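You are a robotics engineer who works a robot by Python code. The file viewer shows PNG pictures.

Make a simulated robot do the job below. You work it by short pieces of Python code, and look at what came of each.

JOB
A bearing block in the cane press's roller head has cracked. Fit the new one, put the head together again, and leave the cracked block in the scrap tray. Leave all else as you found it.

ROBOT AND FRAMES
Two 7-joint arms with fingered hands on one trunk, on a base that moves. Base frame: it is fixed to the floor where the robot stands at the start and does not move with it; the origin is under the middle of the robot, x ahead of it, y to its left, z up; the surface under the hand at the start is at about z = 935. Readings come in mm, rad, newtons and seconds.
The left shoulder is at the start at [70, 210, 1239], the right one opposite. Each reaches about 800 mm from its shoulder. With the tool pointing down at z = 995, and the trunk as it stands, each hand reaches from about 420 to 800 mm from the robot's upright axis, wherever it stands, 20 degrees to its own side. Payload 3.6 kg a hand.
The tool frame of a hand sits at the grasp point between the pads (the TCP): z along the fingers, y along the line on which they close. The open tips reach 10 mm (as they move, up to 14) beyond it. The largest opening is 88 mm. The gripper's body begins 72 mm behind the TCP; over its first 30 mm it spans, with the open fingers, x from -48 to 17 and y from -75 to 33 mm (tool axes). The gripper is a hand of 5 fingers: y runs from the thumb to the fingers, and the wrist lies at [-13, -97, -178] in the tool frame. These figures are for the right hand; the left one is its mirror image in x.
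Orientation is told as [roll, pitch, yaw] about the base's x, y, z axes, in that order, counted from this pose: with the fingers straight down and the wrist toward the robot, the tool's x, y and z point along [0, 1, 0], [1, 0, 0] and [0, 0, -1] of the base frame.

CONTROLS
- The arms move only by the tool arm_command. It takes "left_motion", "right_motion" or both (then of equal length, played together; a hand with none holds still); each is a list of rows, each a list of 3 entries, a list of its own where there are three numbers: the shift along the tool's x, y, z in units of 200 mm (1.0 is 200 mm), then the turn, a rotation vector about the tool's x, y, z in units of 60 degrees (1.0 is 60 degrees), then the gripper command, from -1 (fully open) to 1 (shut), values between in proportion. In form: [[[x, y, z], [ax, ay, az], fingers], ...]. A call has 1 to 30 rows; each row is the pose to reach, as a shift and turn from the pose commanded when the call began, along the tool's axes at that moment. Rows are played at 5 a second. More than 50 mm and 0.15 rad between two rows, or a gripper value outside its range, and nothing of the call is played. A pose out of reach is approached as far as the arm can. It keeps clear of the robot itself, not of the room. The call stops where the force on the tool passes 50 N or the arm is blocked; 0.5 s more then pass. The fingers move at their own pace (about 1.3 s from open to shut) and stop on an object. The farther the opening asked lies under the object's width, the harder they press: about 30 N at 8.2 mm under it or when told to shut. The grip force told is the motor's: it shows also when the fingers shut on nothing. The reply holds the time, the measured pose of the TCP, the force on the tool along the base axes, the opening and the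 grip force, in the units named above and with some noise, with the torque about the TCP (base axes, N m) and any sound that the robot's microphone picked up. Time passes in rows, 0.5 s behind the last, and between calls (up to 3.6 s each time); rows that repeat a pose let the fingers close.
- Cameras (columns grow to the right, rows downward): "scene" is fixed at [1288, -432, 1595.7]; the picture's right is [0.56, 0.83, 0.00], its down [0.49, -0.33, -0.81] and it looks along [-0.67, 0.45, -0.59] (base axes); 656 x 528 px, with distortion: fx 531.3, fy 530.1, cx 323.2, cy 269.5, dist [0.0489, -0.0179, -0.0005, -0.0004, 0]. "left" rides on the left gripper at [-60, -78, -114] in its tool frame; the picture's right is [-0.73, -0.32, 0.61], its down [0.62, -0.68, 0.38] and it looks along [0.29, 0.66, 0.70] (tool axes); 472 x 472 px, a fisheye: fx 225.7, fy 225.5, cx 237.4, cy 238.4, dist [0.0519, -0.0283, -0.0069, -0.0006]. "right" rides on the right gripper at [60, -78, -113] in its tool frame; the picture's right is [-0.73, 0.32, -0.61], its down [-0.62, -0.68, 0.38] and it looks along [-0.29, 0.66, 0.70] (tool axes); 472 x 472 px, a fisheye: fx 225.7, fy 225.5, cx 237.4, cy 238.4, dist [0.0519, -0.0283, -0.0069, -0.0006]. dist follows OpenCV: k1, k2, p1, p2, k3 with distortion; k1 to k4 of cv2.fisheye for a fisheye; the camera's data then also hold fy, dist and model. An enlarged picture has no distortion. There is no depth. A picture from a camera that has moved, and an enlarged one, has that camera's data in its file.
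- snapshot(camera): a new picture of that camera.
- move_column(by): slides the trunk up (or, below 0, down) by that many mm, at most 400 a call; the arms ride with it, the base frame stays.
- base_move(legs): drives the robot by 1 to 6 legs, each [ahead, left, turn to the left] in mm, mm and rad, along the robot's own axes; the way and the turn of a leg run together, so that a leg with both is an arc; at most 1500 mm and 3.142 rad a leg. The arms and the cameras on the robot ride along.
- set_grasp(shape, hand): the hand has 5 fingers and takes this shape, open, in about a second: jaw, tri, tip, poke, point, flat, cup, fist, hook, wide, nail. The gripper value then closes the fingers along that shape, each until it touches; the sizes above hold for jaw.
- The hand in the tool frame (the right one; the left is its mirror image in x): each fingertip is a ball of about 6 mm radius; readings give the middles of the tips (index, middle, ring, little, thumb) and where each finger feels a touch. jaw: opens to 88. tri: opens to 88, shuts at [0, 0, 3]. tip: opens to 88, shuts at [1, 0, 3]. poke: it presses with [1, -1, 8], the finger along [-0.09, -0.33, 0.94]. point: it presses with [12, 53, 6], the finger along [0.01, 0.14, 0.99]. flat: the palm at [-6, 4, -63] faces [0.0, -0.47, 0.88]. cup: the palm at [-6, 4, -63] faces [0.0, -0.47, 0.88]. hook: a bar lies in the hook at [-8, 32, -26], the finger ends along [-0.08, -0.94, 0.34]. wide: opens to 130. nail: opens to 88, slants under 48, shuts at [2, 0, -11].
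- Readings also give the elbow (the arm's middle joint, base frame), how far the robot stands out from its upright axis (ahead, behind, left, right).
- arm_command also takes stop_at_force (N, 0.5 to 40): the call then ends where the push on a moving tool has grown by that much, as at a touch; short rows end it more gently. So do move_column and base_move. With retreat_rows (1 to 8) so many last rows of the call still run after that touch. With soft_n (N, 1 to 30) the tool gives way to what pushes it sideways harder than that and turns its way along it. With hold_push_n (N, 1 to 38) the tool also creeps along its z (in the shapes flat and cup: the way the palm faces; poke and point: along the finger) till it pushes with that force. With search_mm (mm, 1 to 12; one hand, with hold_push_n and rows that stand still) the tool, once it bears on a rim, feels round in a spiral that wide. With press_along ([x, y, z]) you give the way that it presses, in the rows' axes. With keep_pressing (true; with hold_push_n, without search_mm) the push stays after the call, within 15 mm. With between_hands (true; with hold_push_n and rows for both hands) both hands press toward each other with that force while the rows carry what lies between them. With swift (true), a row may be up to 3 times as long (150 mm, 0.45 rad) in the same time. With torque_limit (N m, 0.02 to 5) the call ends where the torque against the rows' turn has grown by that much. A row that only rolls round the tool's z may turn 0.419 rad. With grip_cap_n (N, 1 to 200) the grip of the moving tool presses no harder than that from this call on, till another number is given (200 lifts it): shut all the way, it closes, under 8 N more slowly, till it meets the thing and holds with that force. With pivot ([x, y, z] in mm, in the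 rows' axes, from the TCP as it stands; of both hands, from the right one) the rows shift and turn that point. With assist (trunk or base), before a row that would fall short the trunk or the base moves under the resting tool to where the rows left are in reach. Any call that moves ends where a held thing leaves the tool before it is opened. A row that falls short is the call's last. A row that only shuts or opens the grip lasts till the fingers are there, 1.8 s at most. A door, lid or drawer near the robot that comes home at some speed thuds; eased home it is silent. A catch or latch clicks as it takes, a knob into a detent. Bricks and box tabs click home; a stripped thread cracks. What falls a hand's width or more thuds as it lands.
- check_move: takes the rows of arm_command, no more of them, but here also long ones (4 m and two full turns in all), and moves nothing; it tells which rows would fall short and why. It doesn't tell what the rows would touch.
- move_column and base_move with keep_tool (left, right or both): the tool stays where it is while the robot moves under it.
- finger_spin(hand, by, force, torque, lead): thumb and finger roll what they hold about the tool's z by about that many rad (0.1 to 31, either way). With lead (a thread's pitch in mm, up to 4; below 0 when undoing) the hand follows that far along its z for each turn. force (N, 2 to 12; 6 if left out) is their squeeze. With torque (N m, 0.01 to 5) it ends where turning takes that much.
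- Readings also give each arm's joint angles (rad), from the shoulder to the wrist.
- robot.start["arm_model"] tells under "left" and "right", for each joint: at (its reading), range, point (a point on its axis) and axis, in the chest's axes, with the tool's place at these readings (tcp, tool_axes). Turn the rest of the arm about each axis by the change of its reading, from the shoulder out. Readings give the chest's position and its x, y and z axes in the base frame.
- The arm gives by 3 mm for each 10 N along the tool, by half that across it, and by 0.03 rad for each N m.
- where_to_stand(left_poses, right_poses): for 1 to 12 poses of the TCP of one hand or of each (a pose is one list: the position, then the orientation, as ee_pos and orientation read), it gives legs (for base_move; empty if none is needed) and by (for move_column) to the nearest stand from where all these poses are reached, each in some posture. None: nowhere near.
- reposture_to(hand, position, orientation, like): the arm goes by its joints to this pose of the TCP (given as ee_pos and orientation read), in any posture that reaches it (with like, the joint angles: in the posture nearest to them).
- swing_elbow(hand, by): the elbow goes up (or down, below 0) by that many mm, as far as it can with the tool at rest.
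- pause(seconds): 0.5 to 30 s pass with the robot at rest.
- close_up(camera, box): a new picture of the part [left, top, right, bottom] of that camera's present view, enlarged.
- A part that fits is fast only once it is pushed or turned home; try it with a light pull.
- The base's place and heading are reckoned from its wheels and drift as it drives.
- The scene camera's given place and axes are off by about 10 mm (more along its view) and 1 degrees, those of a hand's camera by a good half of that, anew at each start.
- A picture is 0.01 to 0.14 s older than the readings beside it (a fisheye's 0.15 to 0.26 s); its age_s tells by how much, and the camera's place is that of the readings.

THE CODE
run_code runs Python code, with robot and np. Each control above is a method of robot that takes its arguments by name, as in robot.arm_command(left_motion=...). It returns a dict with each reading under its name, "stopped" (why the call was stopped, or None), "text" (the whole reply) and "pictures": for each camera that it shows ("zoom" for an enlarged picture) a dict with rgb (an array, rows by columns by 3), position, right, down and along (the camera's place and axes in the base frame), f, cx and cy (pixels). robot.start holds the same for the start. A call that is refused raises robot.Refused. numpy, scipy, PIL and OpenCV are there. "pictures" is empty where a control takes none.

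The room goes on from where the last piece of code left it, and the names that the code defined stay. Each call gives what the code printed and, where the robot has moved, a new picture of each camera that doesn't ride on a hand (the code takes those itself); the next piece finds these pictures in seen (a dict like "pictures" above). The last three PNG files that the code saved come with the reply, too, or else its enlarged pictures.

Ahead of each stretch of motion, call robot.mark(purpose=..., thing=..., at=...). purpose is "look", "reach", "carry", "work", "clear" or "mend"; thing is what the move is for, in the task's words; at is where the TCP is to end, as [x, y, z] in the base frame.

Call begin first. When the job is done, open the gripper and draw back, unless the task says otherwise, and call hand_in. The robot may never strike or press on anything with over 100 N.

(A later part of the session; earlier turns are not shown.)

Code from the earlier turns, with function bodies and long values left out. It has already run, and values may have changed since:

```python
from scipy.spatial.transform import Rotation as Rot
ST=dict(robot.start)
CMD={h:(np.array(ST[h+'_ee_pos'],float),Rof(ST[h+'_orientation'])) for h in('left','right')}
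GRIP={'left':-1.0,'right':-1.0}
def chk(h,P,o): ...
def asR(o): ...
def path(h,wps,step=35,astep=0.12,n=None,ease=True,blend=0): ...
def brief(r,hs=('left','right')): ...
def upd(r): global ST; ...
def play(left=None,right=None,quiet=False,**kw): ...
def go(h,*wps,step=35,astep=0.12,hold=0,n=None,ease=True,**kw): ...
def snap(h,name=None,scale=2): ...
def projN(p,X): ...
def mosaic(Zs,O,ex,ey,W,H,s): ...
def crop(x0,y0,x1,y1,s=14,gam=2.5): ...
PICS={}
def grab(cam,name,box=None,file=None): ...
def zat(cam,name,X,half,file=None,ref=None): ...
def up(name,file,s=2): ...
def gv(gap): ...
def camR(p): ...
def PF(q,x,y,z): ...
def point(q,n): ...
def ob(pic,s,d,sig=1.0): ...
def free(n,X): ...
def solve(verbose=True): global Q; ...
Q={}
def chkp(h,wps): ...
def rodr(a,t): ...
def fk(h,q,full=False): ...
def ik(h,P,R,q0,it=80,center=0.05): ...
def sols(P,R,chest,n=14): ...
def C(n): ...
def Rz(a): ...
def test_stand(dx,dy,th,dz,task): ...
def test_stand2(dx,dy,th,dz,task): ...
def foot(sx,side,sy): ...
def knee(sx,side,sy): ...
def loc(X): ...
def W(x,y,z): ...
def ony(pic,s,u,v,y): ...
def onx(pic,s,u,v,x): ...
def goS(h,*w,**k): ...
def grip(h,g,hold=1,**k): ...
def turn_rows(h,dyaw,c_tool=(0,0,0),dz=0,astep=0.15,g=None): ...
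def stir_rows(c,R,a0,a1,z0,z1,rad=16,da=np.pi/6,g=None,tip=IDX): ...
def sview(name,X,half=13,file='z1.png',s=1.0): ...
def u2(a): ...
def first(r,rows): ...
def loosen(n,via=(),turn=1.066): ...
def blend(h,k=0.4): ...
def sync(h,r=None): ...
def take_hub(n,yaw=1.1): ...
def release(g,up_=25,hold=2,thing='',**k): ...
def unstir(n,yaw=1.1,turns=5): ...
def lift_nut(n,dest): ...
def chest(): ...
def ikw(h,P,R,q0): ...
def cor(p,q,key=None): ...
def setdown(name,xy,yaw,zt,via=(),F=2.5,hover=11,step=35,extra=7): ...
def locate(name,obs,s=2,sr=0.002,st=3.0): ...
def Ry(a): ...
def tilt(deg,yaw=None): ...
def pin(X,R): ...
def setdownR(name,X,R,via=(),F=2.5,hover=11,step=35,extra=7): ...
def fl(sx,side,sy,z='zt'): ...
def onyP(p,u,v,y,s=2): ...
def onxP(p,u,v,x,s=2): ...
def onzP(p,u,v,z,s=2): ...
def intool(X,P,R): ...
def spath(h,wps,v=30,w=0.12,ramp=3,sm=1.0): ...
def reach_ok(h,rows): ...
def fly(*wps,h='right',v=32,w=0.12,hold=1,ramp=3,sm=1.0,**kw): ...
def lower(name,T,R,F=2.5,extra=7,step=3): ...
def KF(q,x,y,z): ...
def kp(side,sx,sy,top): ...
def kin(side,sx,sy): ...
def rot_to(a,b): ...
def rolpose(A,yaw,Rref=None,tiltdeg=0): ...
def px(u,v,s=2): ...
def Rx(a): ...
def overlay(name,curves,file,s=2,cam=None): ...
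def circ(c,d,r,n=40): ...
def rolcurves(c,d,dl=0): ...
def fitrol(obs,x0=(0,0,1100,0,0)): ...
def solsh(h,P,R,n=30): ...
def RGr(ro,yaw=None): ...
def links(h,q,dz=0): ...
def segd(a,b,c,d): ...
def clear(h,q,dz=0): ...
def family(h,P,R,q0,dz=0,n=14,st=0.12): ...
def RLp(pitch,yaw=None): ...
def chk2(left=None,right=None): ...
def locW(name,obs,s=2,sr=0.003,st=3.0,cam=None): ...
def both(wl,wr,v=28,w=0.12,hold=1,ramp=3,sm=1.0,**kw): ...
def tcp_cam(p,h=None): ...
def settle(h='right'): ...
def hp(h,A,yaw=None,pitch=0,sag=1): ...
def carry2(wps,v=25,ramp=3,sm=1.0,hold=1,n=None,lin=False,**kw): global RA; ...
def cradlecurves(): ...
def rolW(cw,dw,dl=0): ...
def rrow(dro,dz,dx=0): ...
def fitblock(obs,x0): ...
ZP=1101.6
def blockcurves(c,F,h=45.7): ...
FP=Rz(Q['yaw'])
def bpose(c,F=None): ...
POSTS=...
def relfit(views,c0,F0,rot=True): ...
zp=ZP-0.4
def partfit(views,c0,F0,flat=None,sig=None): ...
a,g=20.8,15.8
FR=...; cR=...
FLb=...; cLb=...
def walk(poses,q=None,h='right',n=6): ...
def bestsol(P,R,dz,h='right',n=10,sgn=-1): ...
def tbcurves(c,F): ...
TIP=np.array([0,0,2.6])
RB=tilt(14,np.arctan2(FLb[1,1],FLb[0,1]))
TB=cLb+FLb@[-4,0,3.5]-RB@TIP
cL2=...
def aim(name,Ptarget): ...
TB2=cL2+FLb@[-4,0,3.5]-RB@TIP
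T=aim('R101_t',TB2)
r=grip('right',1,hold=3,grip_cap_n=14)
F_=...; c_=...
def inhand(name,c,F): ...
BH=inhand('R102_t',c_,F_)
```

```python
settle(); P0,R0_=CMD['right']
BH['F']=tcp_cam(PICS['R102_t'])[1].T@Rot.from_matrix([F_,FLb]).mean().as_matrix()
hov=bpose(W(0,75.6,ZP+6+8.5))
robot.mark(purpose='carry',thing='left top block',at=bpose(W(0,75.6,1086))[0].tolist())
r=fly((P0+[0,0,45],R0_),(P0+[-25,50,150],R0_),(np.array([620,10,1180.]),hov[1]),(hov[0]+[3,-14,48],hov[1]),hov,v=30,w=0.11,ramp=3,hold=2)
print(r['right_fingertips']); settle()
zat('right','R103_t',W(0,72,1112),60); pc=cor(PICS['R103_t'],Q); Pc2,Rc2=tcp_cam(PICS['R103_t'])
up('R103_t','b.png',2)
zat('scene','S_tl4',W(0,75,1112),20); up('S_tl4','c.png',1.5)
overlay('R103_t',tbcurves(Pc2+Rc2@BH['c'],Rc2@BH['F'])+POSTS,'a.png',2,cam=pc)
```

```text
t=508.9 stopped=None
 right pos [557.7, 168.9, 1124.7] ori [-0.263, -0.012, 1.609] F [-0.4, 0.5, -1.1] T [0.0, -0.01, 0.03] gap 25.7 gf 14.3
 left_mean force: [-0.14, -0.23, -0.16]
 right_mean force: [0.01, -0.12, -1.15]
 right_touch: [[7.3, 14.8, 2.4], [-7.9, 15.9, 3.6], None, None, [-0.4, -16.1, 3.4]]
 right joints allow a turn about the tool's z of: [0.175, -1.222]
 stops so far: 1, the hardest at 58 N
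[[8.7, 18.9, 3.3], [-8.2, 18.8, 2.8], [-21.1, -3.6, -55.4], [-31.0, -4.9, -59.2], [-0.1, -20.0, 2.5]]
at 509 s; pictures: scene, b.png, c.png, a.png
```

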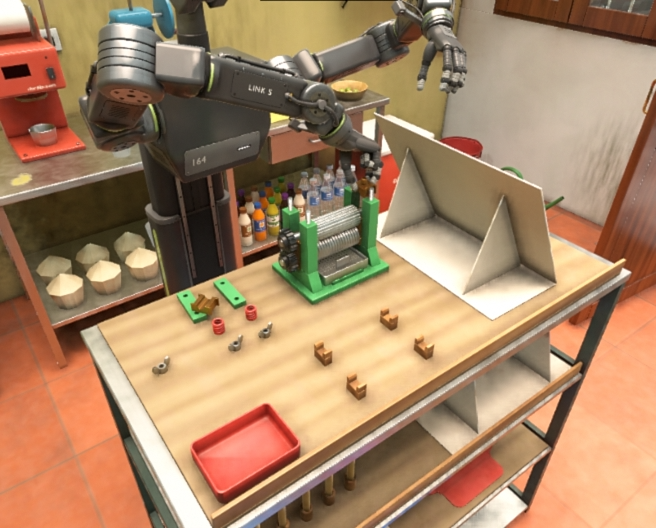

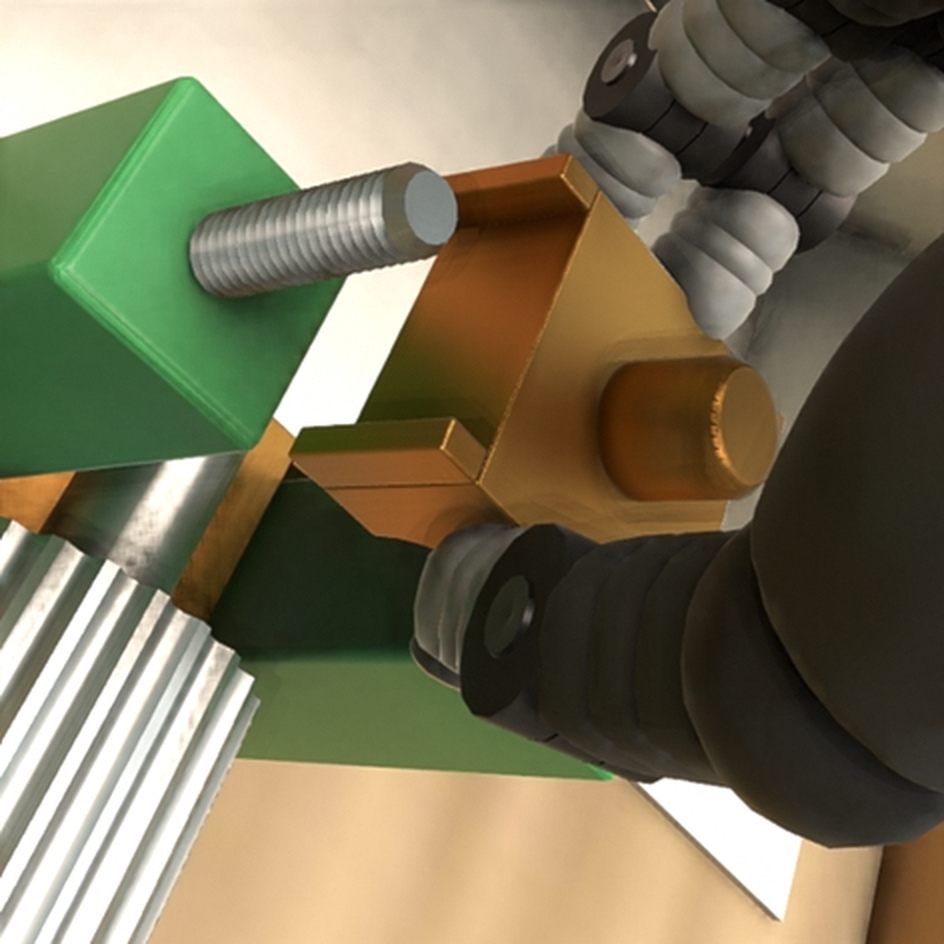

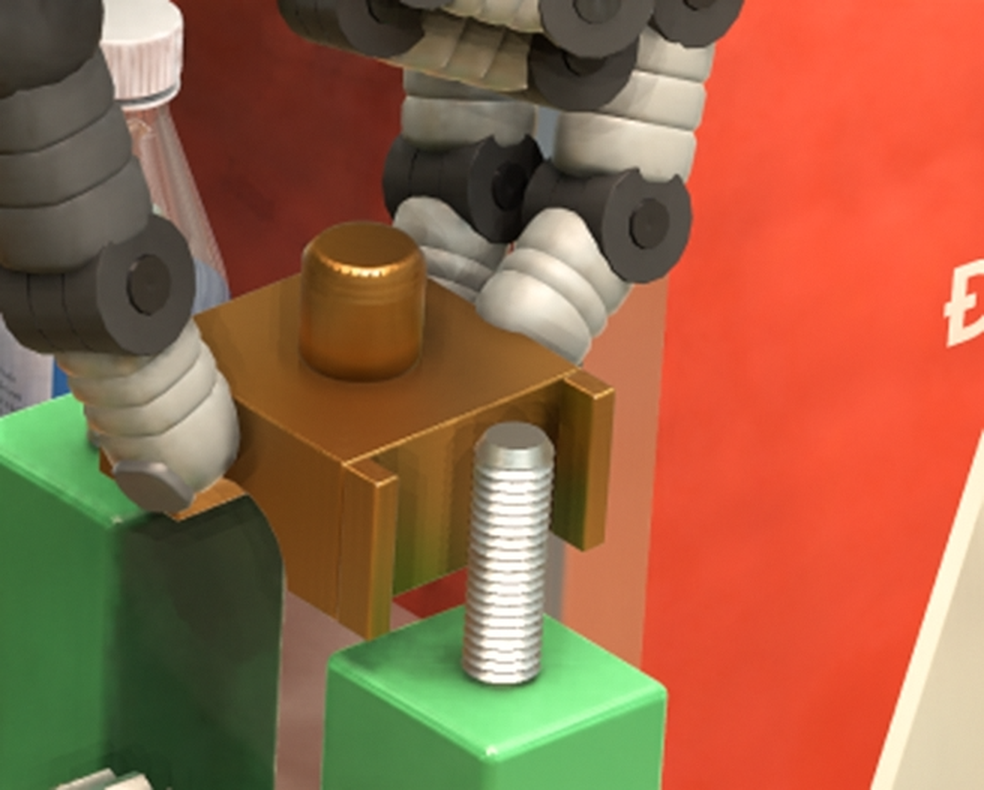

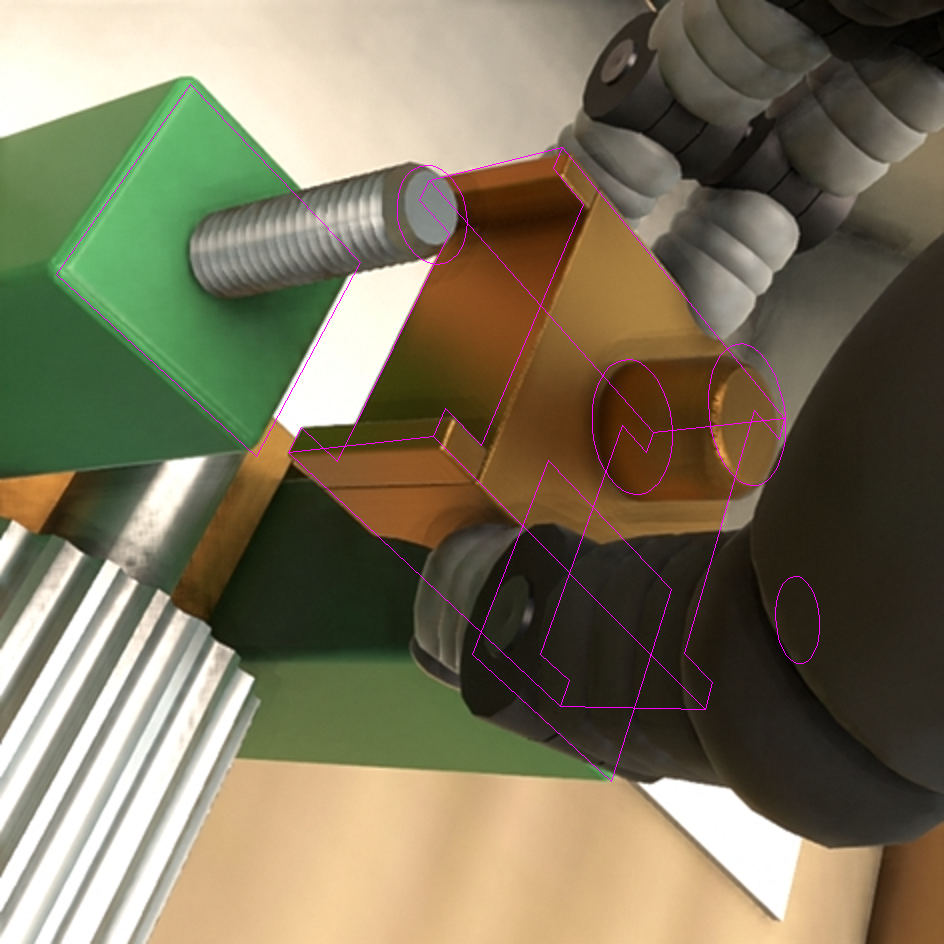

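```python
cB,FB,_=relfit([(pc,2,[((-42,63.8,zp),(52,268)),((-42,86.4,zp),(187,75)),((-16.6,63.8,zp),(249,453)),((42,63.8,zp),(607,780)),((-30,75.1,1128.6),(431,208))],
 [((-a,-g,-8.5),(290,461)),((-a,g,8.5),(570,154)),((-a,-g,8.5),(440,449)),((-15.85,-g,8.5),(478,483)),((-15.85,-g,-8.5),(322,487)),((-15.85,g,8.5),(601,190))]),
 (C('S_tl4'),1.5,[((-16.6,63.8,zp),(113,525)),((16.6,63.8,zp),(328,659)),((42,63.8,zp),(488,757)),((42,86.4,zp),(667,691)),((30,75.1,1128.6),(513,435))],
 [((a,-g,-8.5),(372,641)),((a,-g,8.5),(378,486)),((a,g,8.5),(613,390)),((a,g,-8.5),(605,545)),((15.85,-g,8.5),(343,464)),((15.85,g,8.5),(580,369))])],W(0,75.6,1116),FP)
print('bottom',loc(cB+FB@[0,0,-8.5]))
```

```text
part [   3.15   78.   1116.67] rot [0.84 2.29 1.21] rms 1.29 cam shifts [array([ 1. ,  0.3, -0.9]), array([-0.1,  0.5, -0.3])]
bottom [   2.8   78.1 1108.2]
at 509 s; pictures: none, as the robot has not moved
```

```python
def correct(cB,FB,ctarget,k=1.0):
    P0,R0_=CMD['right']; A=Rot.from_rotvec(k*Rot.from_matrix(FP@FB.T).as_rotvec()).as_matrix()
    return np.array(ctarget)+A@(P0-cB),A@R0_
P1,R1=correct(cB,FB,W(0,75.7,cB[2]),0.8)
rows=[(P1+[0,0,-z],R1,1) for z in (0,1.5,3.5,5.5,7.5,9.5,12,16,20,24,27,30,32)]
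r=play(right=rows,stop_at_force=3.5); print(r['right_fingertips'])
zat('scene','S_tl5',W(0,75,1090),24); up('S_tl5','c.png',1.5)
zat('right','R104_t',W(0,72,1090),65); up('R104_t','b.png',2)
```

```text
t=512.1 stopped=None
 right pos [553.3, 167.1, 1092.4] ori [-0.291, -0.003, 1.591] F [0.7, -1.2, -1.1] T [0.01, -0.01, -0.03] gap 26.0 gf 14.4
 right_touch: [[6.1, 15.8, 2.9], [-6.9, 16.4, 4.2], None, None, [0.3, -15.8, 2.3]]
 right joints allow a turn about the tool's z of: [0.0, -1.396]
 stops so far: 1, the hardest at 58 N
[[6.2, 19.1, 3.2], [-6.7, 18.4, 2.6], [-21.1, -3.6, -55.4], [-31.0, -4.9, -59.2], [-0.8, -20.2, 2.0]]
at 512 s; pictures: scene, c.png, b.png
```

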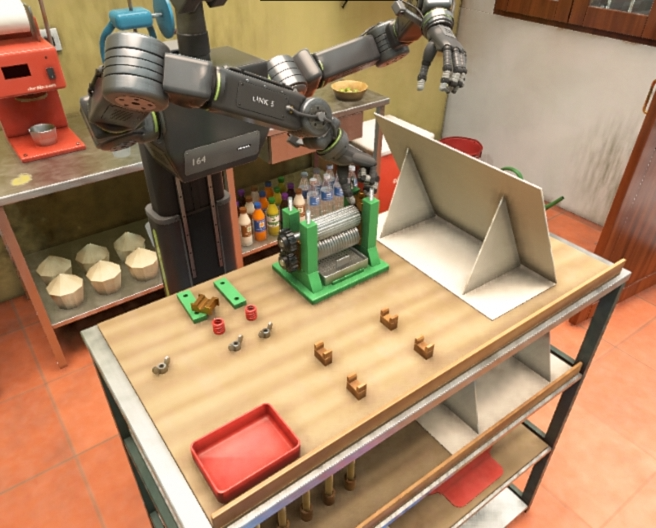

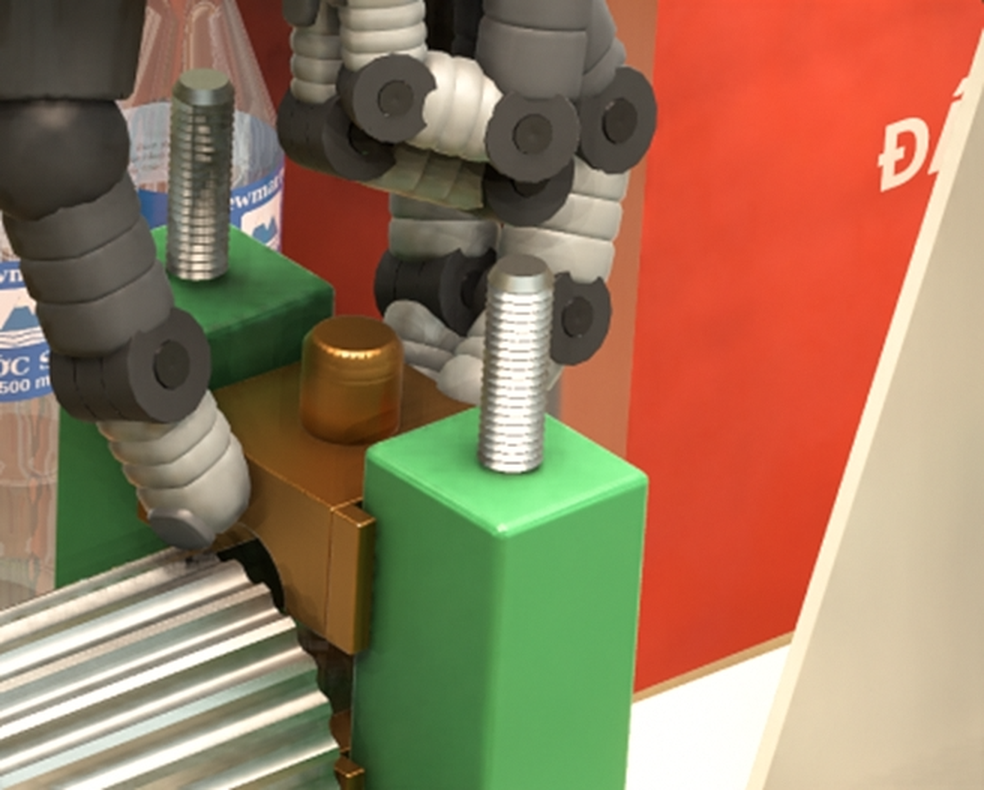

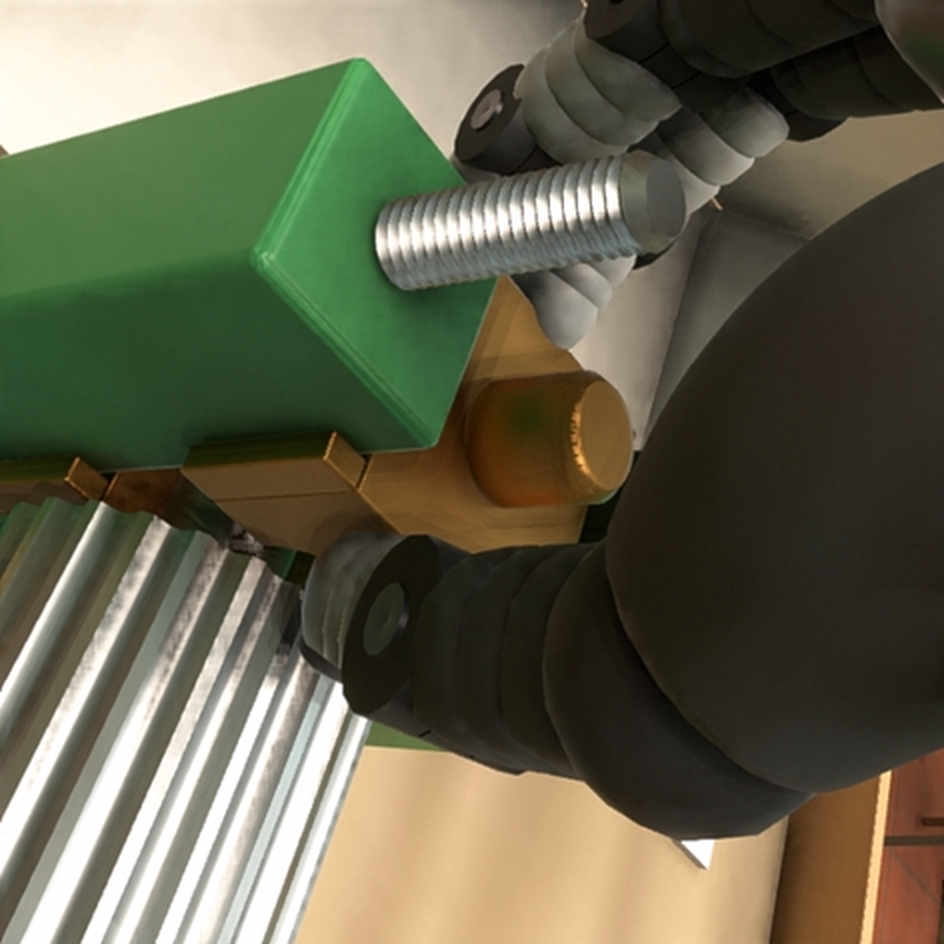

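```python
P0,R0_=CMD['right']
robot.mark(purpose='clear',thing='left top block',at=(P0+[0,0,60]).tolist())
r=play(right=[(P0+[0,0,-1],R0_,gv(g_)) for g_ in (25,28,31,36,42)],quiet=True); assert not r['stopped']
zat('scene','S_tl6',W(0,75,1075),24); up('S_tl6','c.png',1.5)
print(onyP(C('S_tl6'),0,0,59.3,1.5))
eR=FR[:,0]*[1,1,0]; eR/=np.linalg.norm(eR); yR=np.arctan2(eR[1],eR[0])+np.pi/2
RG1=tilt(47,yR); TG1=cR+eR*7+[0,0,-0.5]-RG1@TIP
pre=TG1+[0,0,24]-RG1@[0,0,8]
wp=[(P0+[0,0,50],R0_,gv(46)),(P0+[0,-15,95],R0_,gv(50)),(np.array([560,-40,1185.]),tilt(25,1.85)),(pre+[-5,15,95],tilt(42,yR-0.05)),(pre,RG1,gv(52))]
rows=spath('right',wp,v=32,w=0.12); print(chk2(right=rows+[(TG1,RG1,0)]))
ch,CA=chest(); walk([(str(i),w[0],w[1]) for i,w in enumerate(wp)]+[('g1',TG1,RG1),('lift',np.array([640,-200,1050.]),tilt(5,1.2)),('end',np.array([725,-215,960.]),tilt(-43,0.04)),('mid',np.array([725,-215,1030.]),tilt(0,0.2)),('g2',np.array([725,-215,976.]),tilt(52,0.04))])
```

```text
[ -51.3   59.3 1120. ]
every row is in reach
0 [ 1.87  0.28 -1.57  1.78  1.57 -0.94 -0.  ] err 0.0 mg 0.47 elbow [ 495. -224. 1302.] wrist [ 515.   68. 1315.] cam [ 459.   77. 1239.]
1 [ 1.93  0.32 -1.51  1.76  1.69 -1.01 -0.06] err 0.0 mg 0.41 elbow [ 486. -236. 1322.] wrist [ 515.   53. 1360.] cam [ 459.   62. 1284.]
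2 [ 1.82  0.95 -1.39  2.07  1.95 -1.07 -0.74] err 0.0 mg 0.34 elbow [ 416. -409. 1268.] wrist [ 525. -151. 1351.] cam [ 479. -153. 1268.]
3 [ 1.3   1.52 -1.23  2.2   2.27 -0.94 -1.86] err 0.0 mg 0.3 elbow [ 275. -494. 1211.] wrist [ 502. -311. 1231.] cam [ 481. -313. 1138.]
4 [ 0.91  1.52 -1.19  2.11  2.37 -0.77 -2.34] err 0.0 mg 0.32 elbow [ 270. -495. 1196.] wrist [ 505. -335. 1126.] cam [ 490. -333. 1032.]
g1 [ 0.54  1.45 -0.88  2.06  2.3  -0.77 -2.36] err 0.0 mg 0.41 elbow [ 276. -491. 1172.] wrist [ 510. -331. 1097.] cam [ 495. -329. 1002.]
lift [ 1.17  1.16 -1.02  1.82  1.71 -1.18 -0.55] err 0.0 mg 0.24 elbow [ 366. -452. 1170.] wrist [ 602. -289. 1228.] cam [ 540. -253. 1165.]
end [ 0.86  1.1  -1.01  1.5   1.78 -0.61  0.36] err 0.0 mg 0.35 elbow [ 359. -443. 1120.] wrist [ 633. -349. 1081.] cam [ 641. -254. 1092.]
mid [ 1.36  1.03 -1.31  1.72  1.11 -1.12  0.63] err 0.0 mg 0.29 elbow [ 403. -426. 1184.] wrist [ 633. -247. 1208.] cam [ 628. -170. 1151.]
g2 [ 1.89  0.4  -2.44  1.64  0.89 -1.41  1.19] err 1.3 mg 0.0 elbow [ 492. -270. 1282.] wrist [ 623.  -87. 1095.] cam [ 634.  -84. 1000.]
at 514 s; pictures: scene, c.png
```

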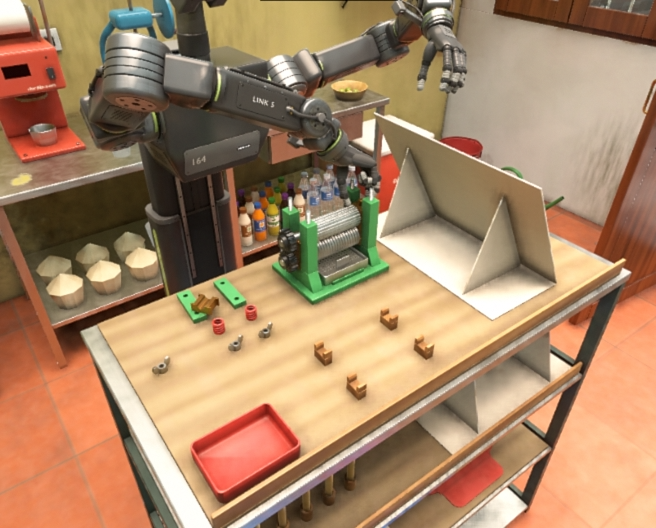

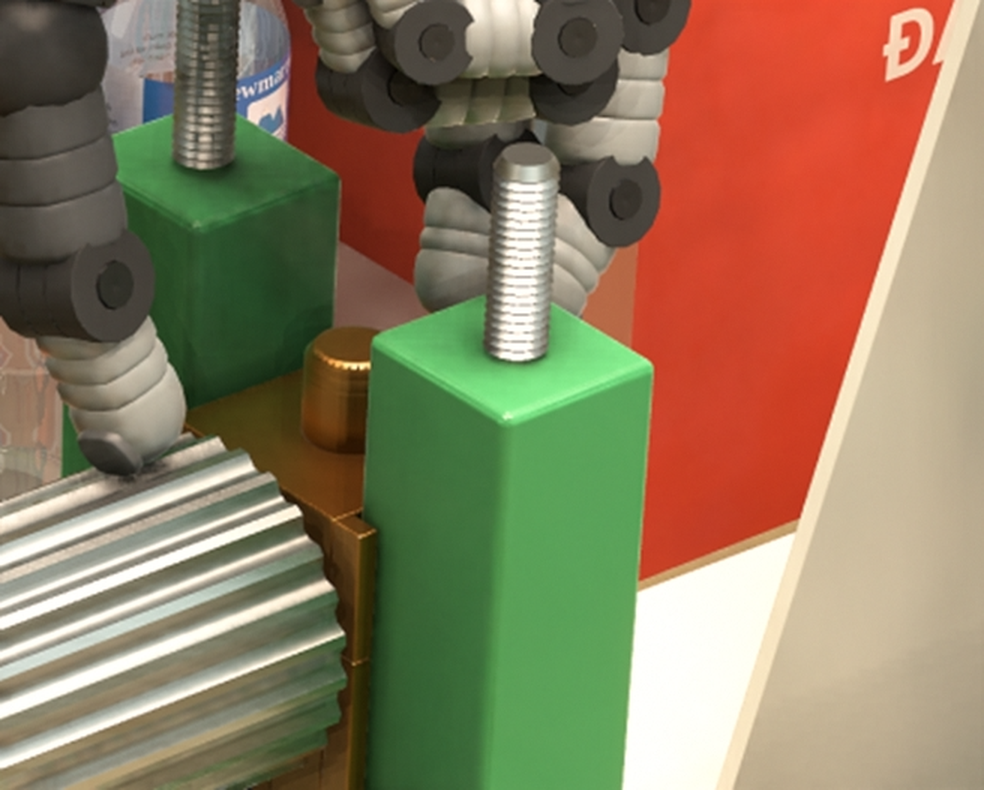

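```python
robot.mark(purpose='mend',thing='right top block',at=TG1.tolist())
r=fly(*wp,v=32,w=0.13,hold=1); print(settle()-pre)
def tbc2(c,F): return blockcurves(c+F@[0,0,8.5],F,17)
zat('right','R105_t',cR,55); overlay('R105_t',tbc2(cR,FR),'a.png',2,cam=cor(PICS['R105_t'],Q))
zat('scene','S_tb3',cR+[0,0,8],30); up('S_tb3','c.png',1.5)
for ps,y in ((0.3,-240),(0.45,-240),(0.6,-240)):
    print(ps,y); walk([('g1',TG1,RG1),('lift',np.array([640,-200,1050.]),tilt(5,1.3)),('end',np.array([725,y,960.]),tilt(-43,ps)),('mid',np.array([725,y,1030.]),tilt(0,ps)),('g2',np.array([725,y,976.]),tilt(52,ps))])
```

```text
t=519.0 stopped=None
 right pos [543.7, -181.9, 994.1] ori [-0.822, -0.001, 2.23] F [0.5, 0.1, 0.0] T [-0.03, 0.0, 0.0] gap 50.7 gf 0.1
 right joints allow a turn about the tool's z of: [0.524, -2.094]
 stops so far: 1, the hardest at 58 N
[ 1.07  1.25 -3.08]
0.3 -240
g1 [ 0.9   1.47 -1.26  2.06  2.36 -0.73 -2.4 ] err 0.0 mg 0.41 elbow [ 282. -494. 1184.] wrist [ 511. -334. 1097.] cam [ 495. -329. 1002.]
lift [ 1.3   1.17 -1.19  1.78  1.82 -1.16 -0.69] err 0.0 mg 0.26 elbow [ 370. -454. 1186.] wrist [ 612. -295. 1229.] cam [ 546. -263. 1165.]
end [ 0.92  1.   -0.97  1.2   2.09 -0.94 -0.16] err 0.0 mg 0.32 elbow [ 383. -427. 1115.] wrist [ 672. -396. 1082.] cam [ 654. -300. 1092.]
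mid [ 1.33  1.09 -1.27  1.68  1.22 -1.07  0.42] err 0.0 mg 0.34 elbow [ 391. -439. 1182.] wrist [ 637. -283. 1208.] cam [ 624. -205. 1151.]
g2 [ 1.59  0.8  -1.97  1.82  0.41 -1.41  0.8 ] err 14.6 mg 0.0 elbow [ 453. -376. 1206.] wrist [ 594. -144. 1096.] cam [ 603. -137. 1000.]
0.45 -240
g1 [ 0.9   1.47 -1.26  2.06  2.36 -0.73 -2.4 ] err 0.0 mg 0.41 elbow [ 282. -494. 1184.] wrist [ 511. -334. 1097.] cam [ 495. -329. 1002.]
lift [ 1.3   1.17 -1.19  1.78  1.82 -1.16 -0.69] err 0.0 mg 0.26 elbow [ 370. -454. 1186.] wrist [ 612. -295. 1229.] cam [ 546. -263. 1165.]
end [ 1.    0.92 -1.    1.02  2.15 -1.12 -0.34] err 0.0 mg 0.3 elbow [ 405. -408. 1117.] wrist [ 696. -402. 1082.] cam [ 663. -310. 1092.]
mid [ 1.33  1.09 -1.27  1.63  1.35 -1.03  0.19] err 0.0 mg 0.35 elbow [ 390. -439. 1182.] wrist [ 644. -296. 1208.] cam [ 620. -220. 1151.]
g2 [ 1.35  0.92 -1.67  1.89  0.27 -1.36  0.57] err 0.0 mg 0.05 elbow [ 426. -404. 1165.] wrist [ 581. -165. 1096.] cam [ 589. -156. 1000.]
0.6 -240
g1 [ 0.9   1.47 -1.26  2.06  2.36 -0.73 -2.4 ] err 0.0 mg 0.41 elbow [ 282. -494. 1184.] wrist [ 511. -334. 1097.] cam [ 495. -329. 1002.]
lift [ 1.3   1.17 -1.19  1.78  1.82 -1.16 -0.69] err 0.0 mg 0.26 elbow [ 370. -454. 1186.] wrist [ 612. -295. 1229.] cam [ 546. -263. 1165.]
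end [ 1.11  0.82 -1.08  0.81  2.21 -1.29 -0.52] err 0.0 mg 0.12 elbow [ 431. -384. 1124.] wrist [ 720. -405. 1082.] cam [ 674. -318. 1092.]
mid [ 1.36  1.08 -1.29  1.57  1.5  -1.01 -0.04] err 0.0 mg 0.21 elbow [ 392. -438. 1185.] wrist [ 653. -308. 1208.] cam [ 618. -236. 1151.]
g2 [ 1.23  1.   -1.54  1.93  0.23 -1.22  0.43] err 0.0 mg 0.2 elbow [ 404. -422. 1151.] wrist [ 571. -188. 1096.] cam [ 578. -178. 1000.]
at 519 s; pictures: scene, a.png, c.png
```

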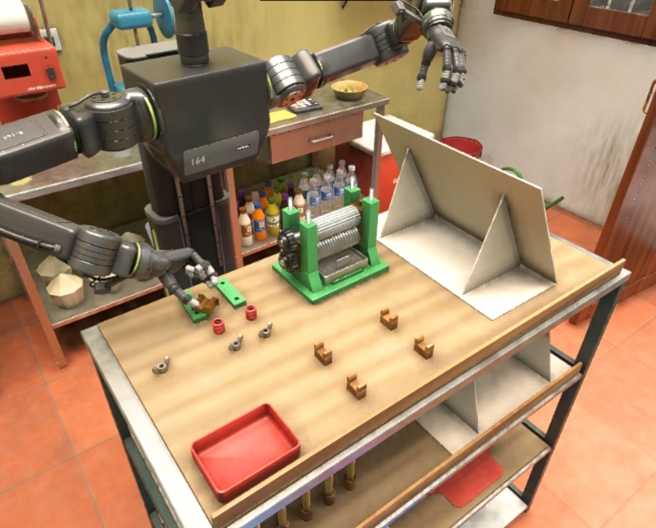

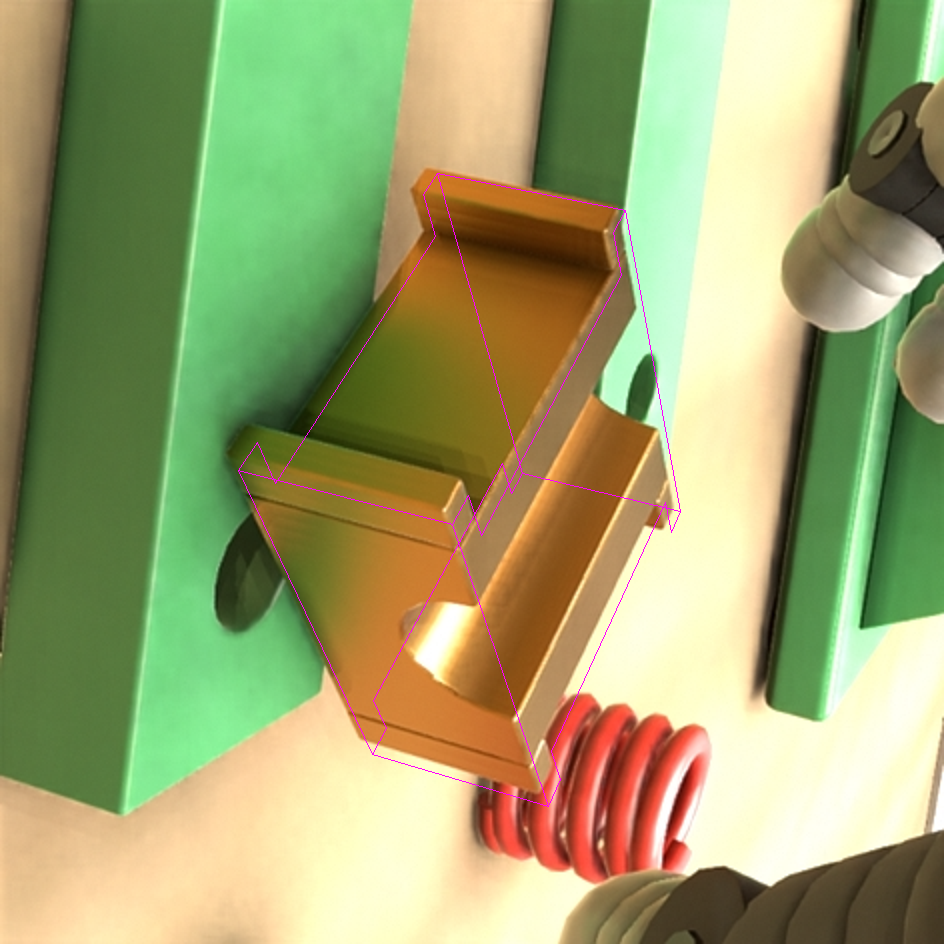

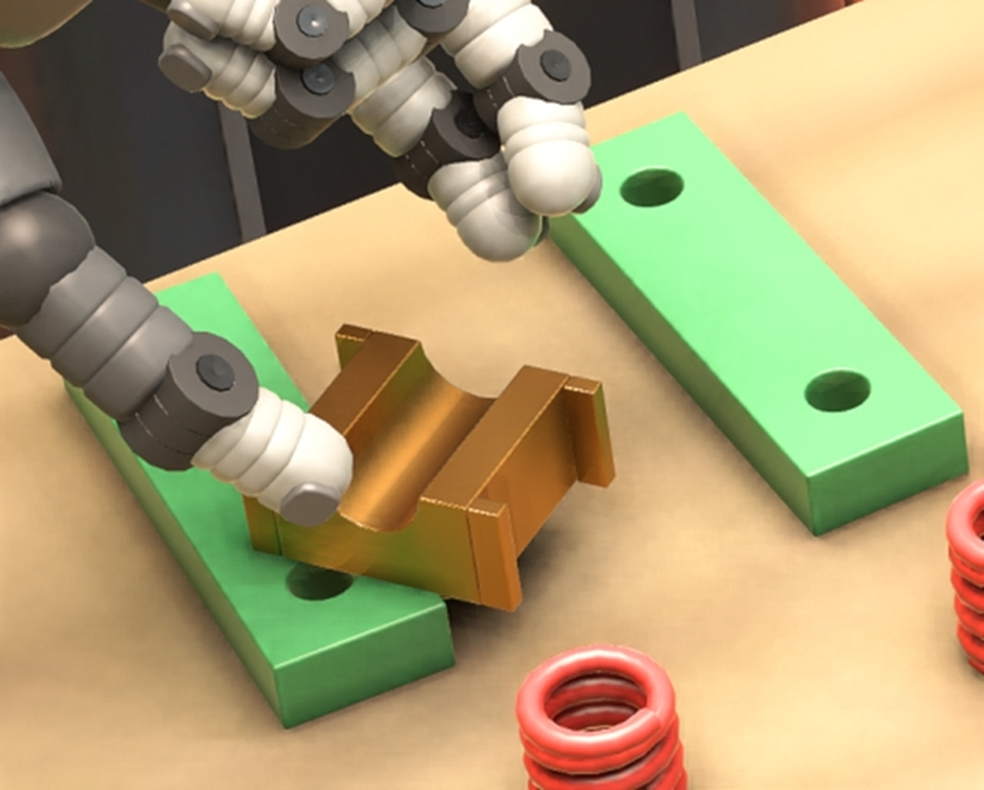

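```python
c_,F_=partfit([(cor(PICS['R105_t'],Q),2,[((-a,g,8.5),(619,207)),((-a,g,-8.5),(428,168)),((-a,-g,8.5),(445,513)),((-a,-g,-8.5),(226,456)),((a,-g,-8.5),(360,738)),((a,-g,8.5),(535,790)),((a,g,8.5),(671,503))])],cR,FR,sig=[0.01])
T=aim('R105_t',c_+eR*7+[0,0,-0.3]-RG1@TIP); print(T,TG1); assert np.linalg.norm(T-TG1)<4.5
r=go('right',(T,RG1,gv(46)),step=7,ease=False,stop_at_force=3,quiet=True); assert not r['stopped']
zat('right','R106_t',cR,60); overlay('R106_t',tbc2(c_,F_),'a.png',2,cam=cor(PICS['R106_t'],Q))
_=inhand('R106_t',c_,F_); print(r['right_touch'] if 'right_touch' in r else None)
zat('scene','S_tb4',cR+[0,0,4],24); up('S_tb4','c.png',1.5)
```

```text
c [ 542.6 -182.2  963.3] yaw 0.658 F [[0.79, -0.61, 0.01], [0.61, 0.79, 0.01], [-0.01, -0.0, 1.0]] rms 1.2 shifts [array([-0., -0.,  0.])]
[ 546.35 -179.25  966.24] [ 546.76 -180.5   966.36]
tips in part frame [[1.7, 28.1, -4.4], [10.5, 29.3, 6.2], [5.4, -29.3, 1.2]]
None
at 521 s; pictures: scene, a.png, c.png
```

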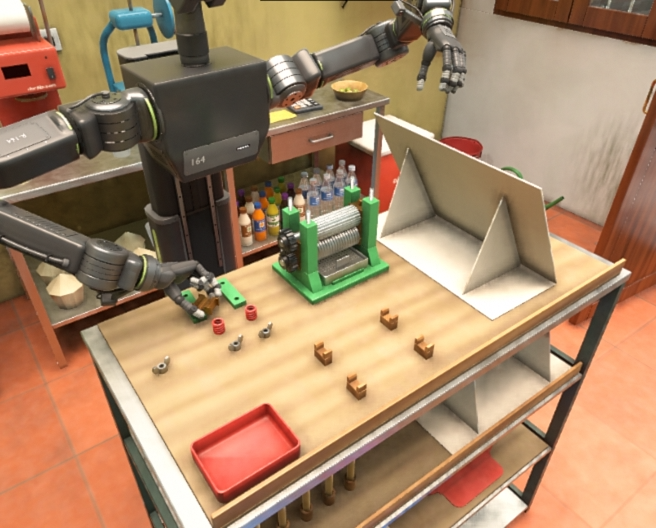

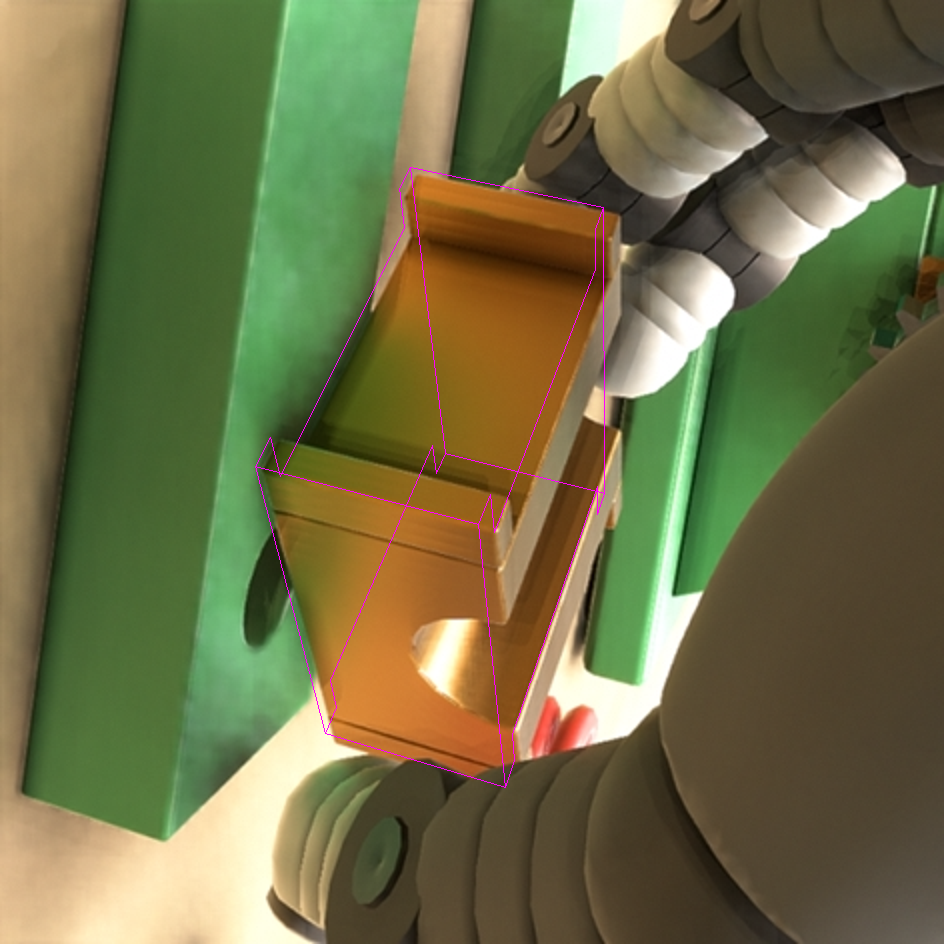

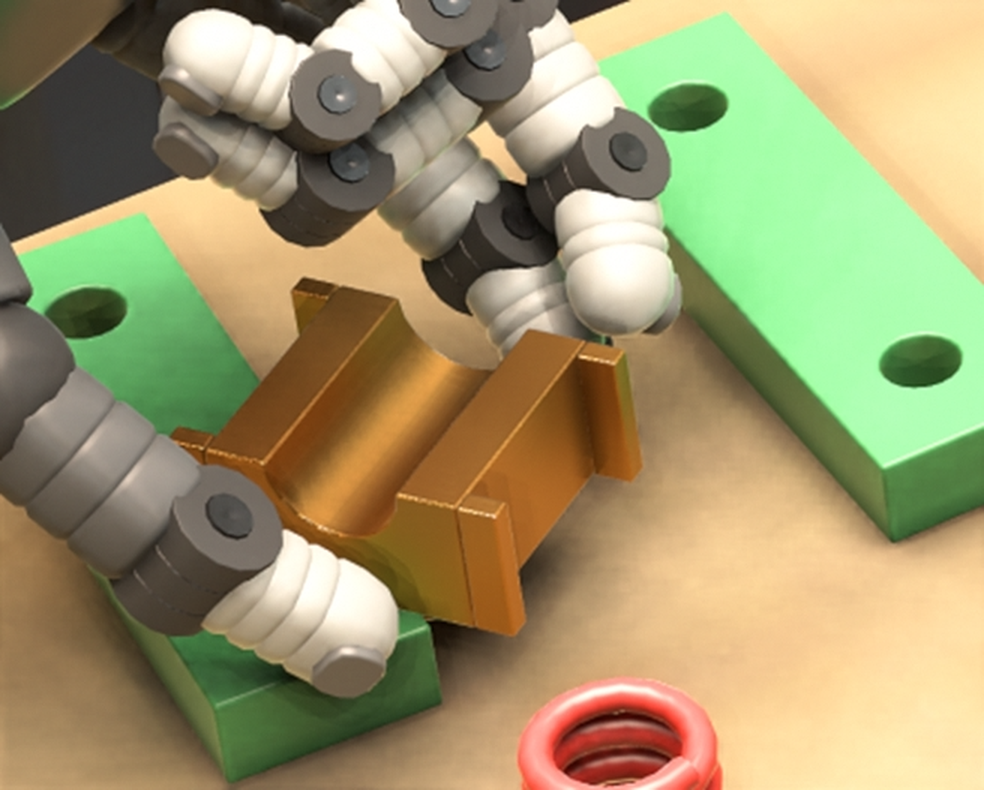

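```python
P0,R0_=CMD['right']; T=P0+eR*2.2
r=play(right=[(T,R0_,gv(40))]+[(T,R0_,1)]*4,grip_cap_n=14); print(r['right_fingertips'])
tch=r['right_touch']; assert all(tch[i] is not None for i in(0,1,4))
r=go('right',(T+[0,0,14],R0_),step=5,ease=False,hold=1); print(r['right_fingertips'])
zat('right','R107_t',cR+[0,0,14],60); up('R107_t','a.png',2)
zat('scene','S_tb5',cR+[0,0,16],24); up('S_tb5','c.png',1.5)
```

```text
t=522.7 stopped=None
 right pos [547.0, -176.6, 966.8] ori [-0.82, 0.0, 2.227] F [-0.1, -0.4, 0.4] T [-0.01, -0.01, 0.01] gap 27.1 gf 14.2
 left_mean force: [0.31, 0.12, 0.0]
 right_mean force: [0.11, 0.02, 0.14]
 right_touch: [[7.6, 16.1, 2.8], [-7.2, 16.2, 3.0], None, None, [0.0, -15.5, 2.4]]
 right joints allow a turn about the tool's z of: [0.349, -2.269]
 stops so far: 1, the hardest at 58 N
[[7.4, 19.1, 2.6], [-5.9, 18.7, 3.6], [-20.6, -6.7, -52.4], [-29.8, -5.8, -57.1], [0.3, -19.3, 2.2]]
t=523.9 stopped=None
 right pos [546.2, -177.3, 979.8] ori [-0.819, 0.001, 2.228] F [0.7, 0.3, -0.9] T [-0.01, -0.04, -0.03] gap 26.7 gf 13.7
 right_touch: [[7.9, 15.5, 2.7], [-6.9, 16.1, 2.9], None, None, [0.8, -16.4, 1.8]]
 right joints allow a turn about the tool's z of: [0.349, -2.269]
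 stops so far: 1, the hardest at 58 N
[[7.6, 19.4, 3.4], [-5.9, 18.7, 3.6], [-20.5, -4.4, -54.7], [-30.6, -5.4, -58.4], [0.6, -20.0, 2.0]]
at 524 s; pictures: scene, a.png, c.png
```

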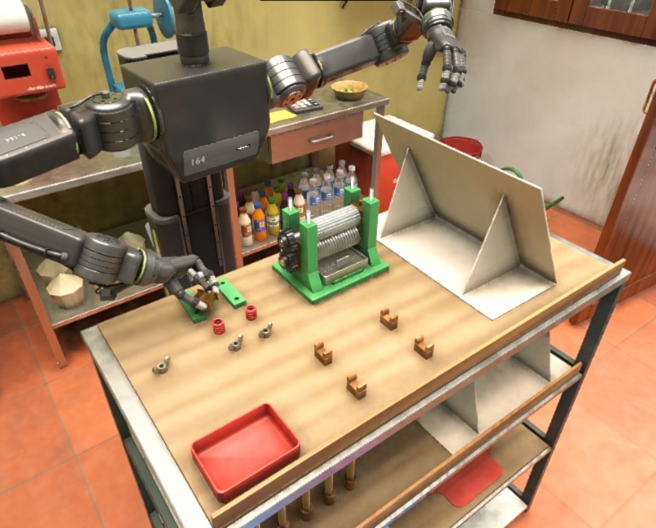

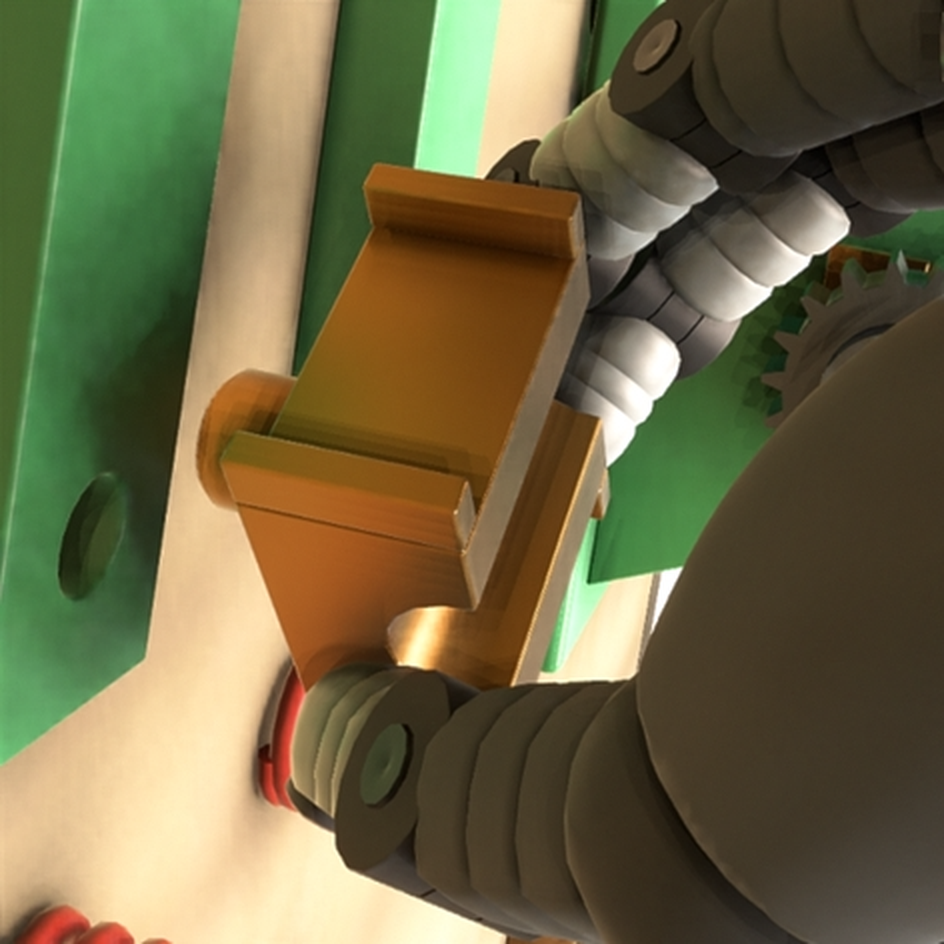

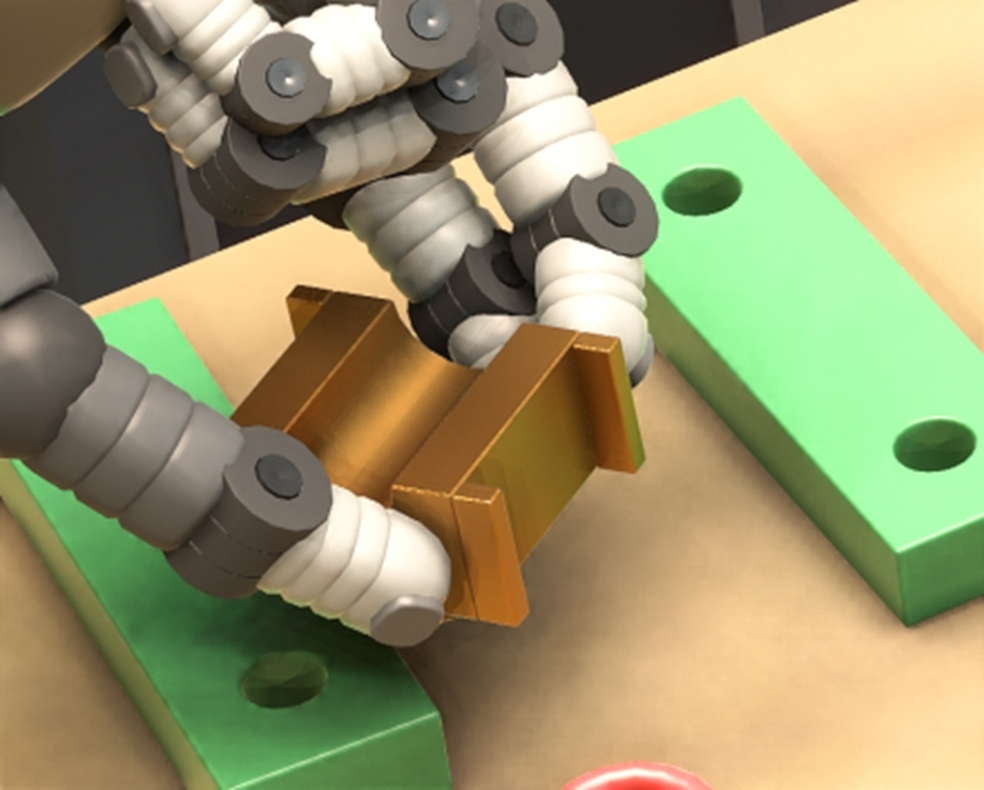

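```python
grab('scene','S_c0'); up('S_c0','s.png',2)
grab('right','R108'); up('R108','r.png',2)
```

```text
at 524 s; pictures: s.png, r.png
```

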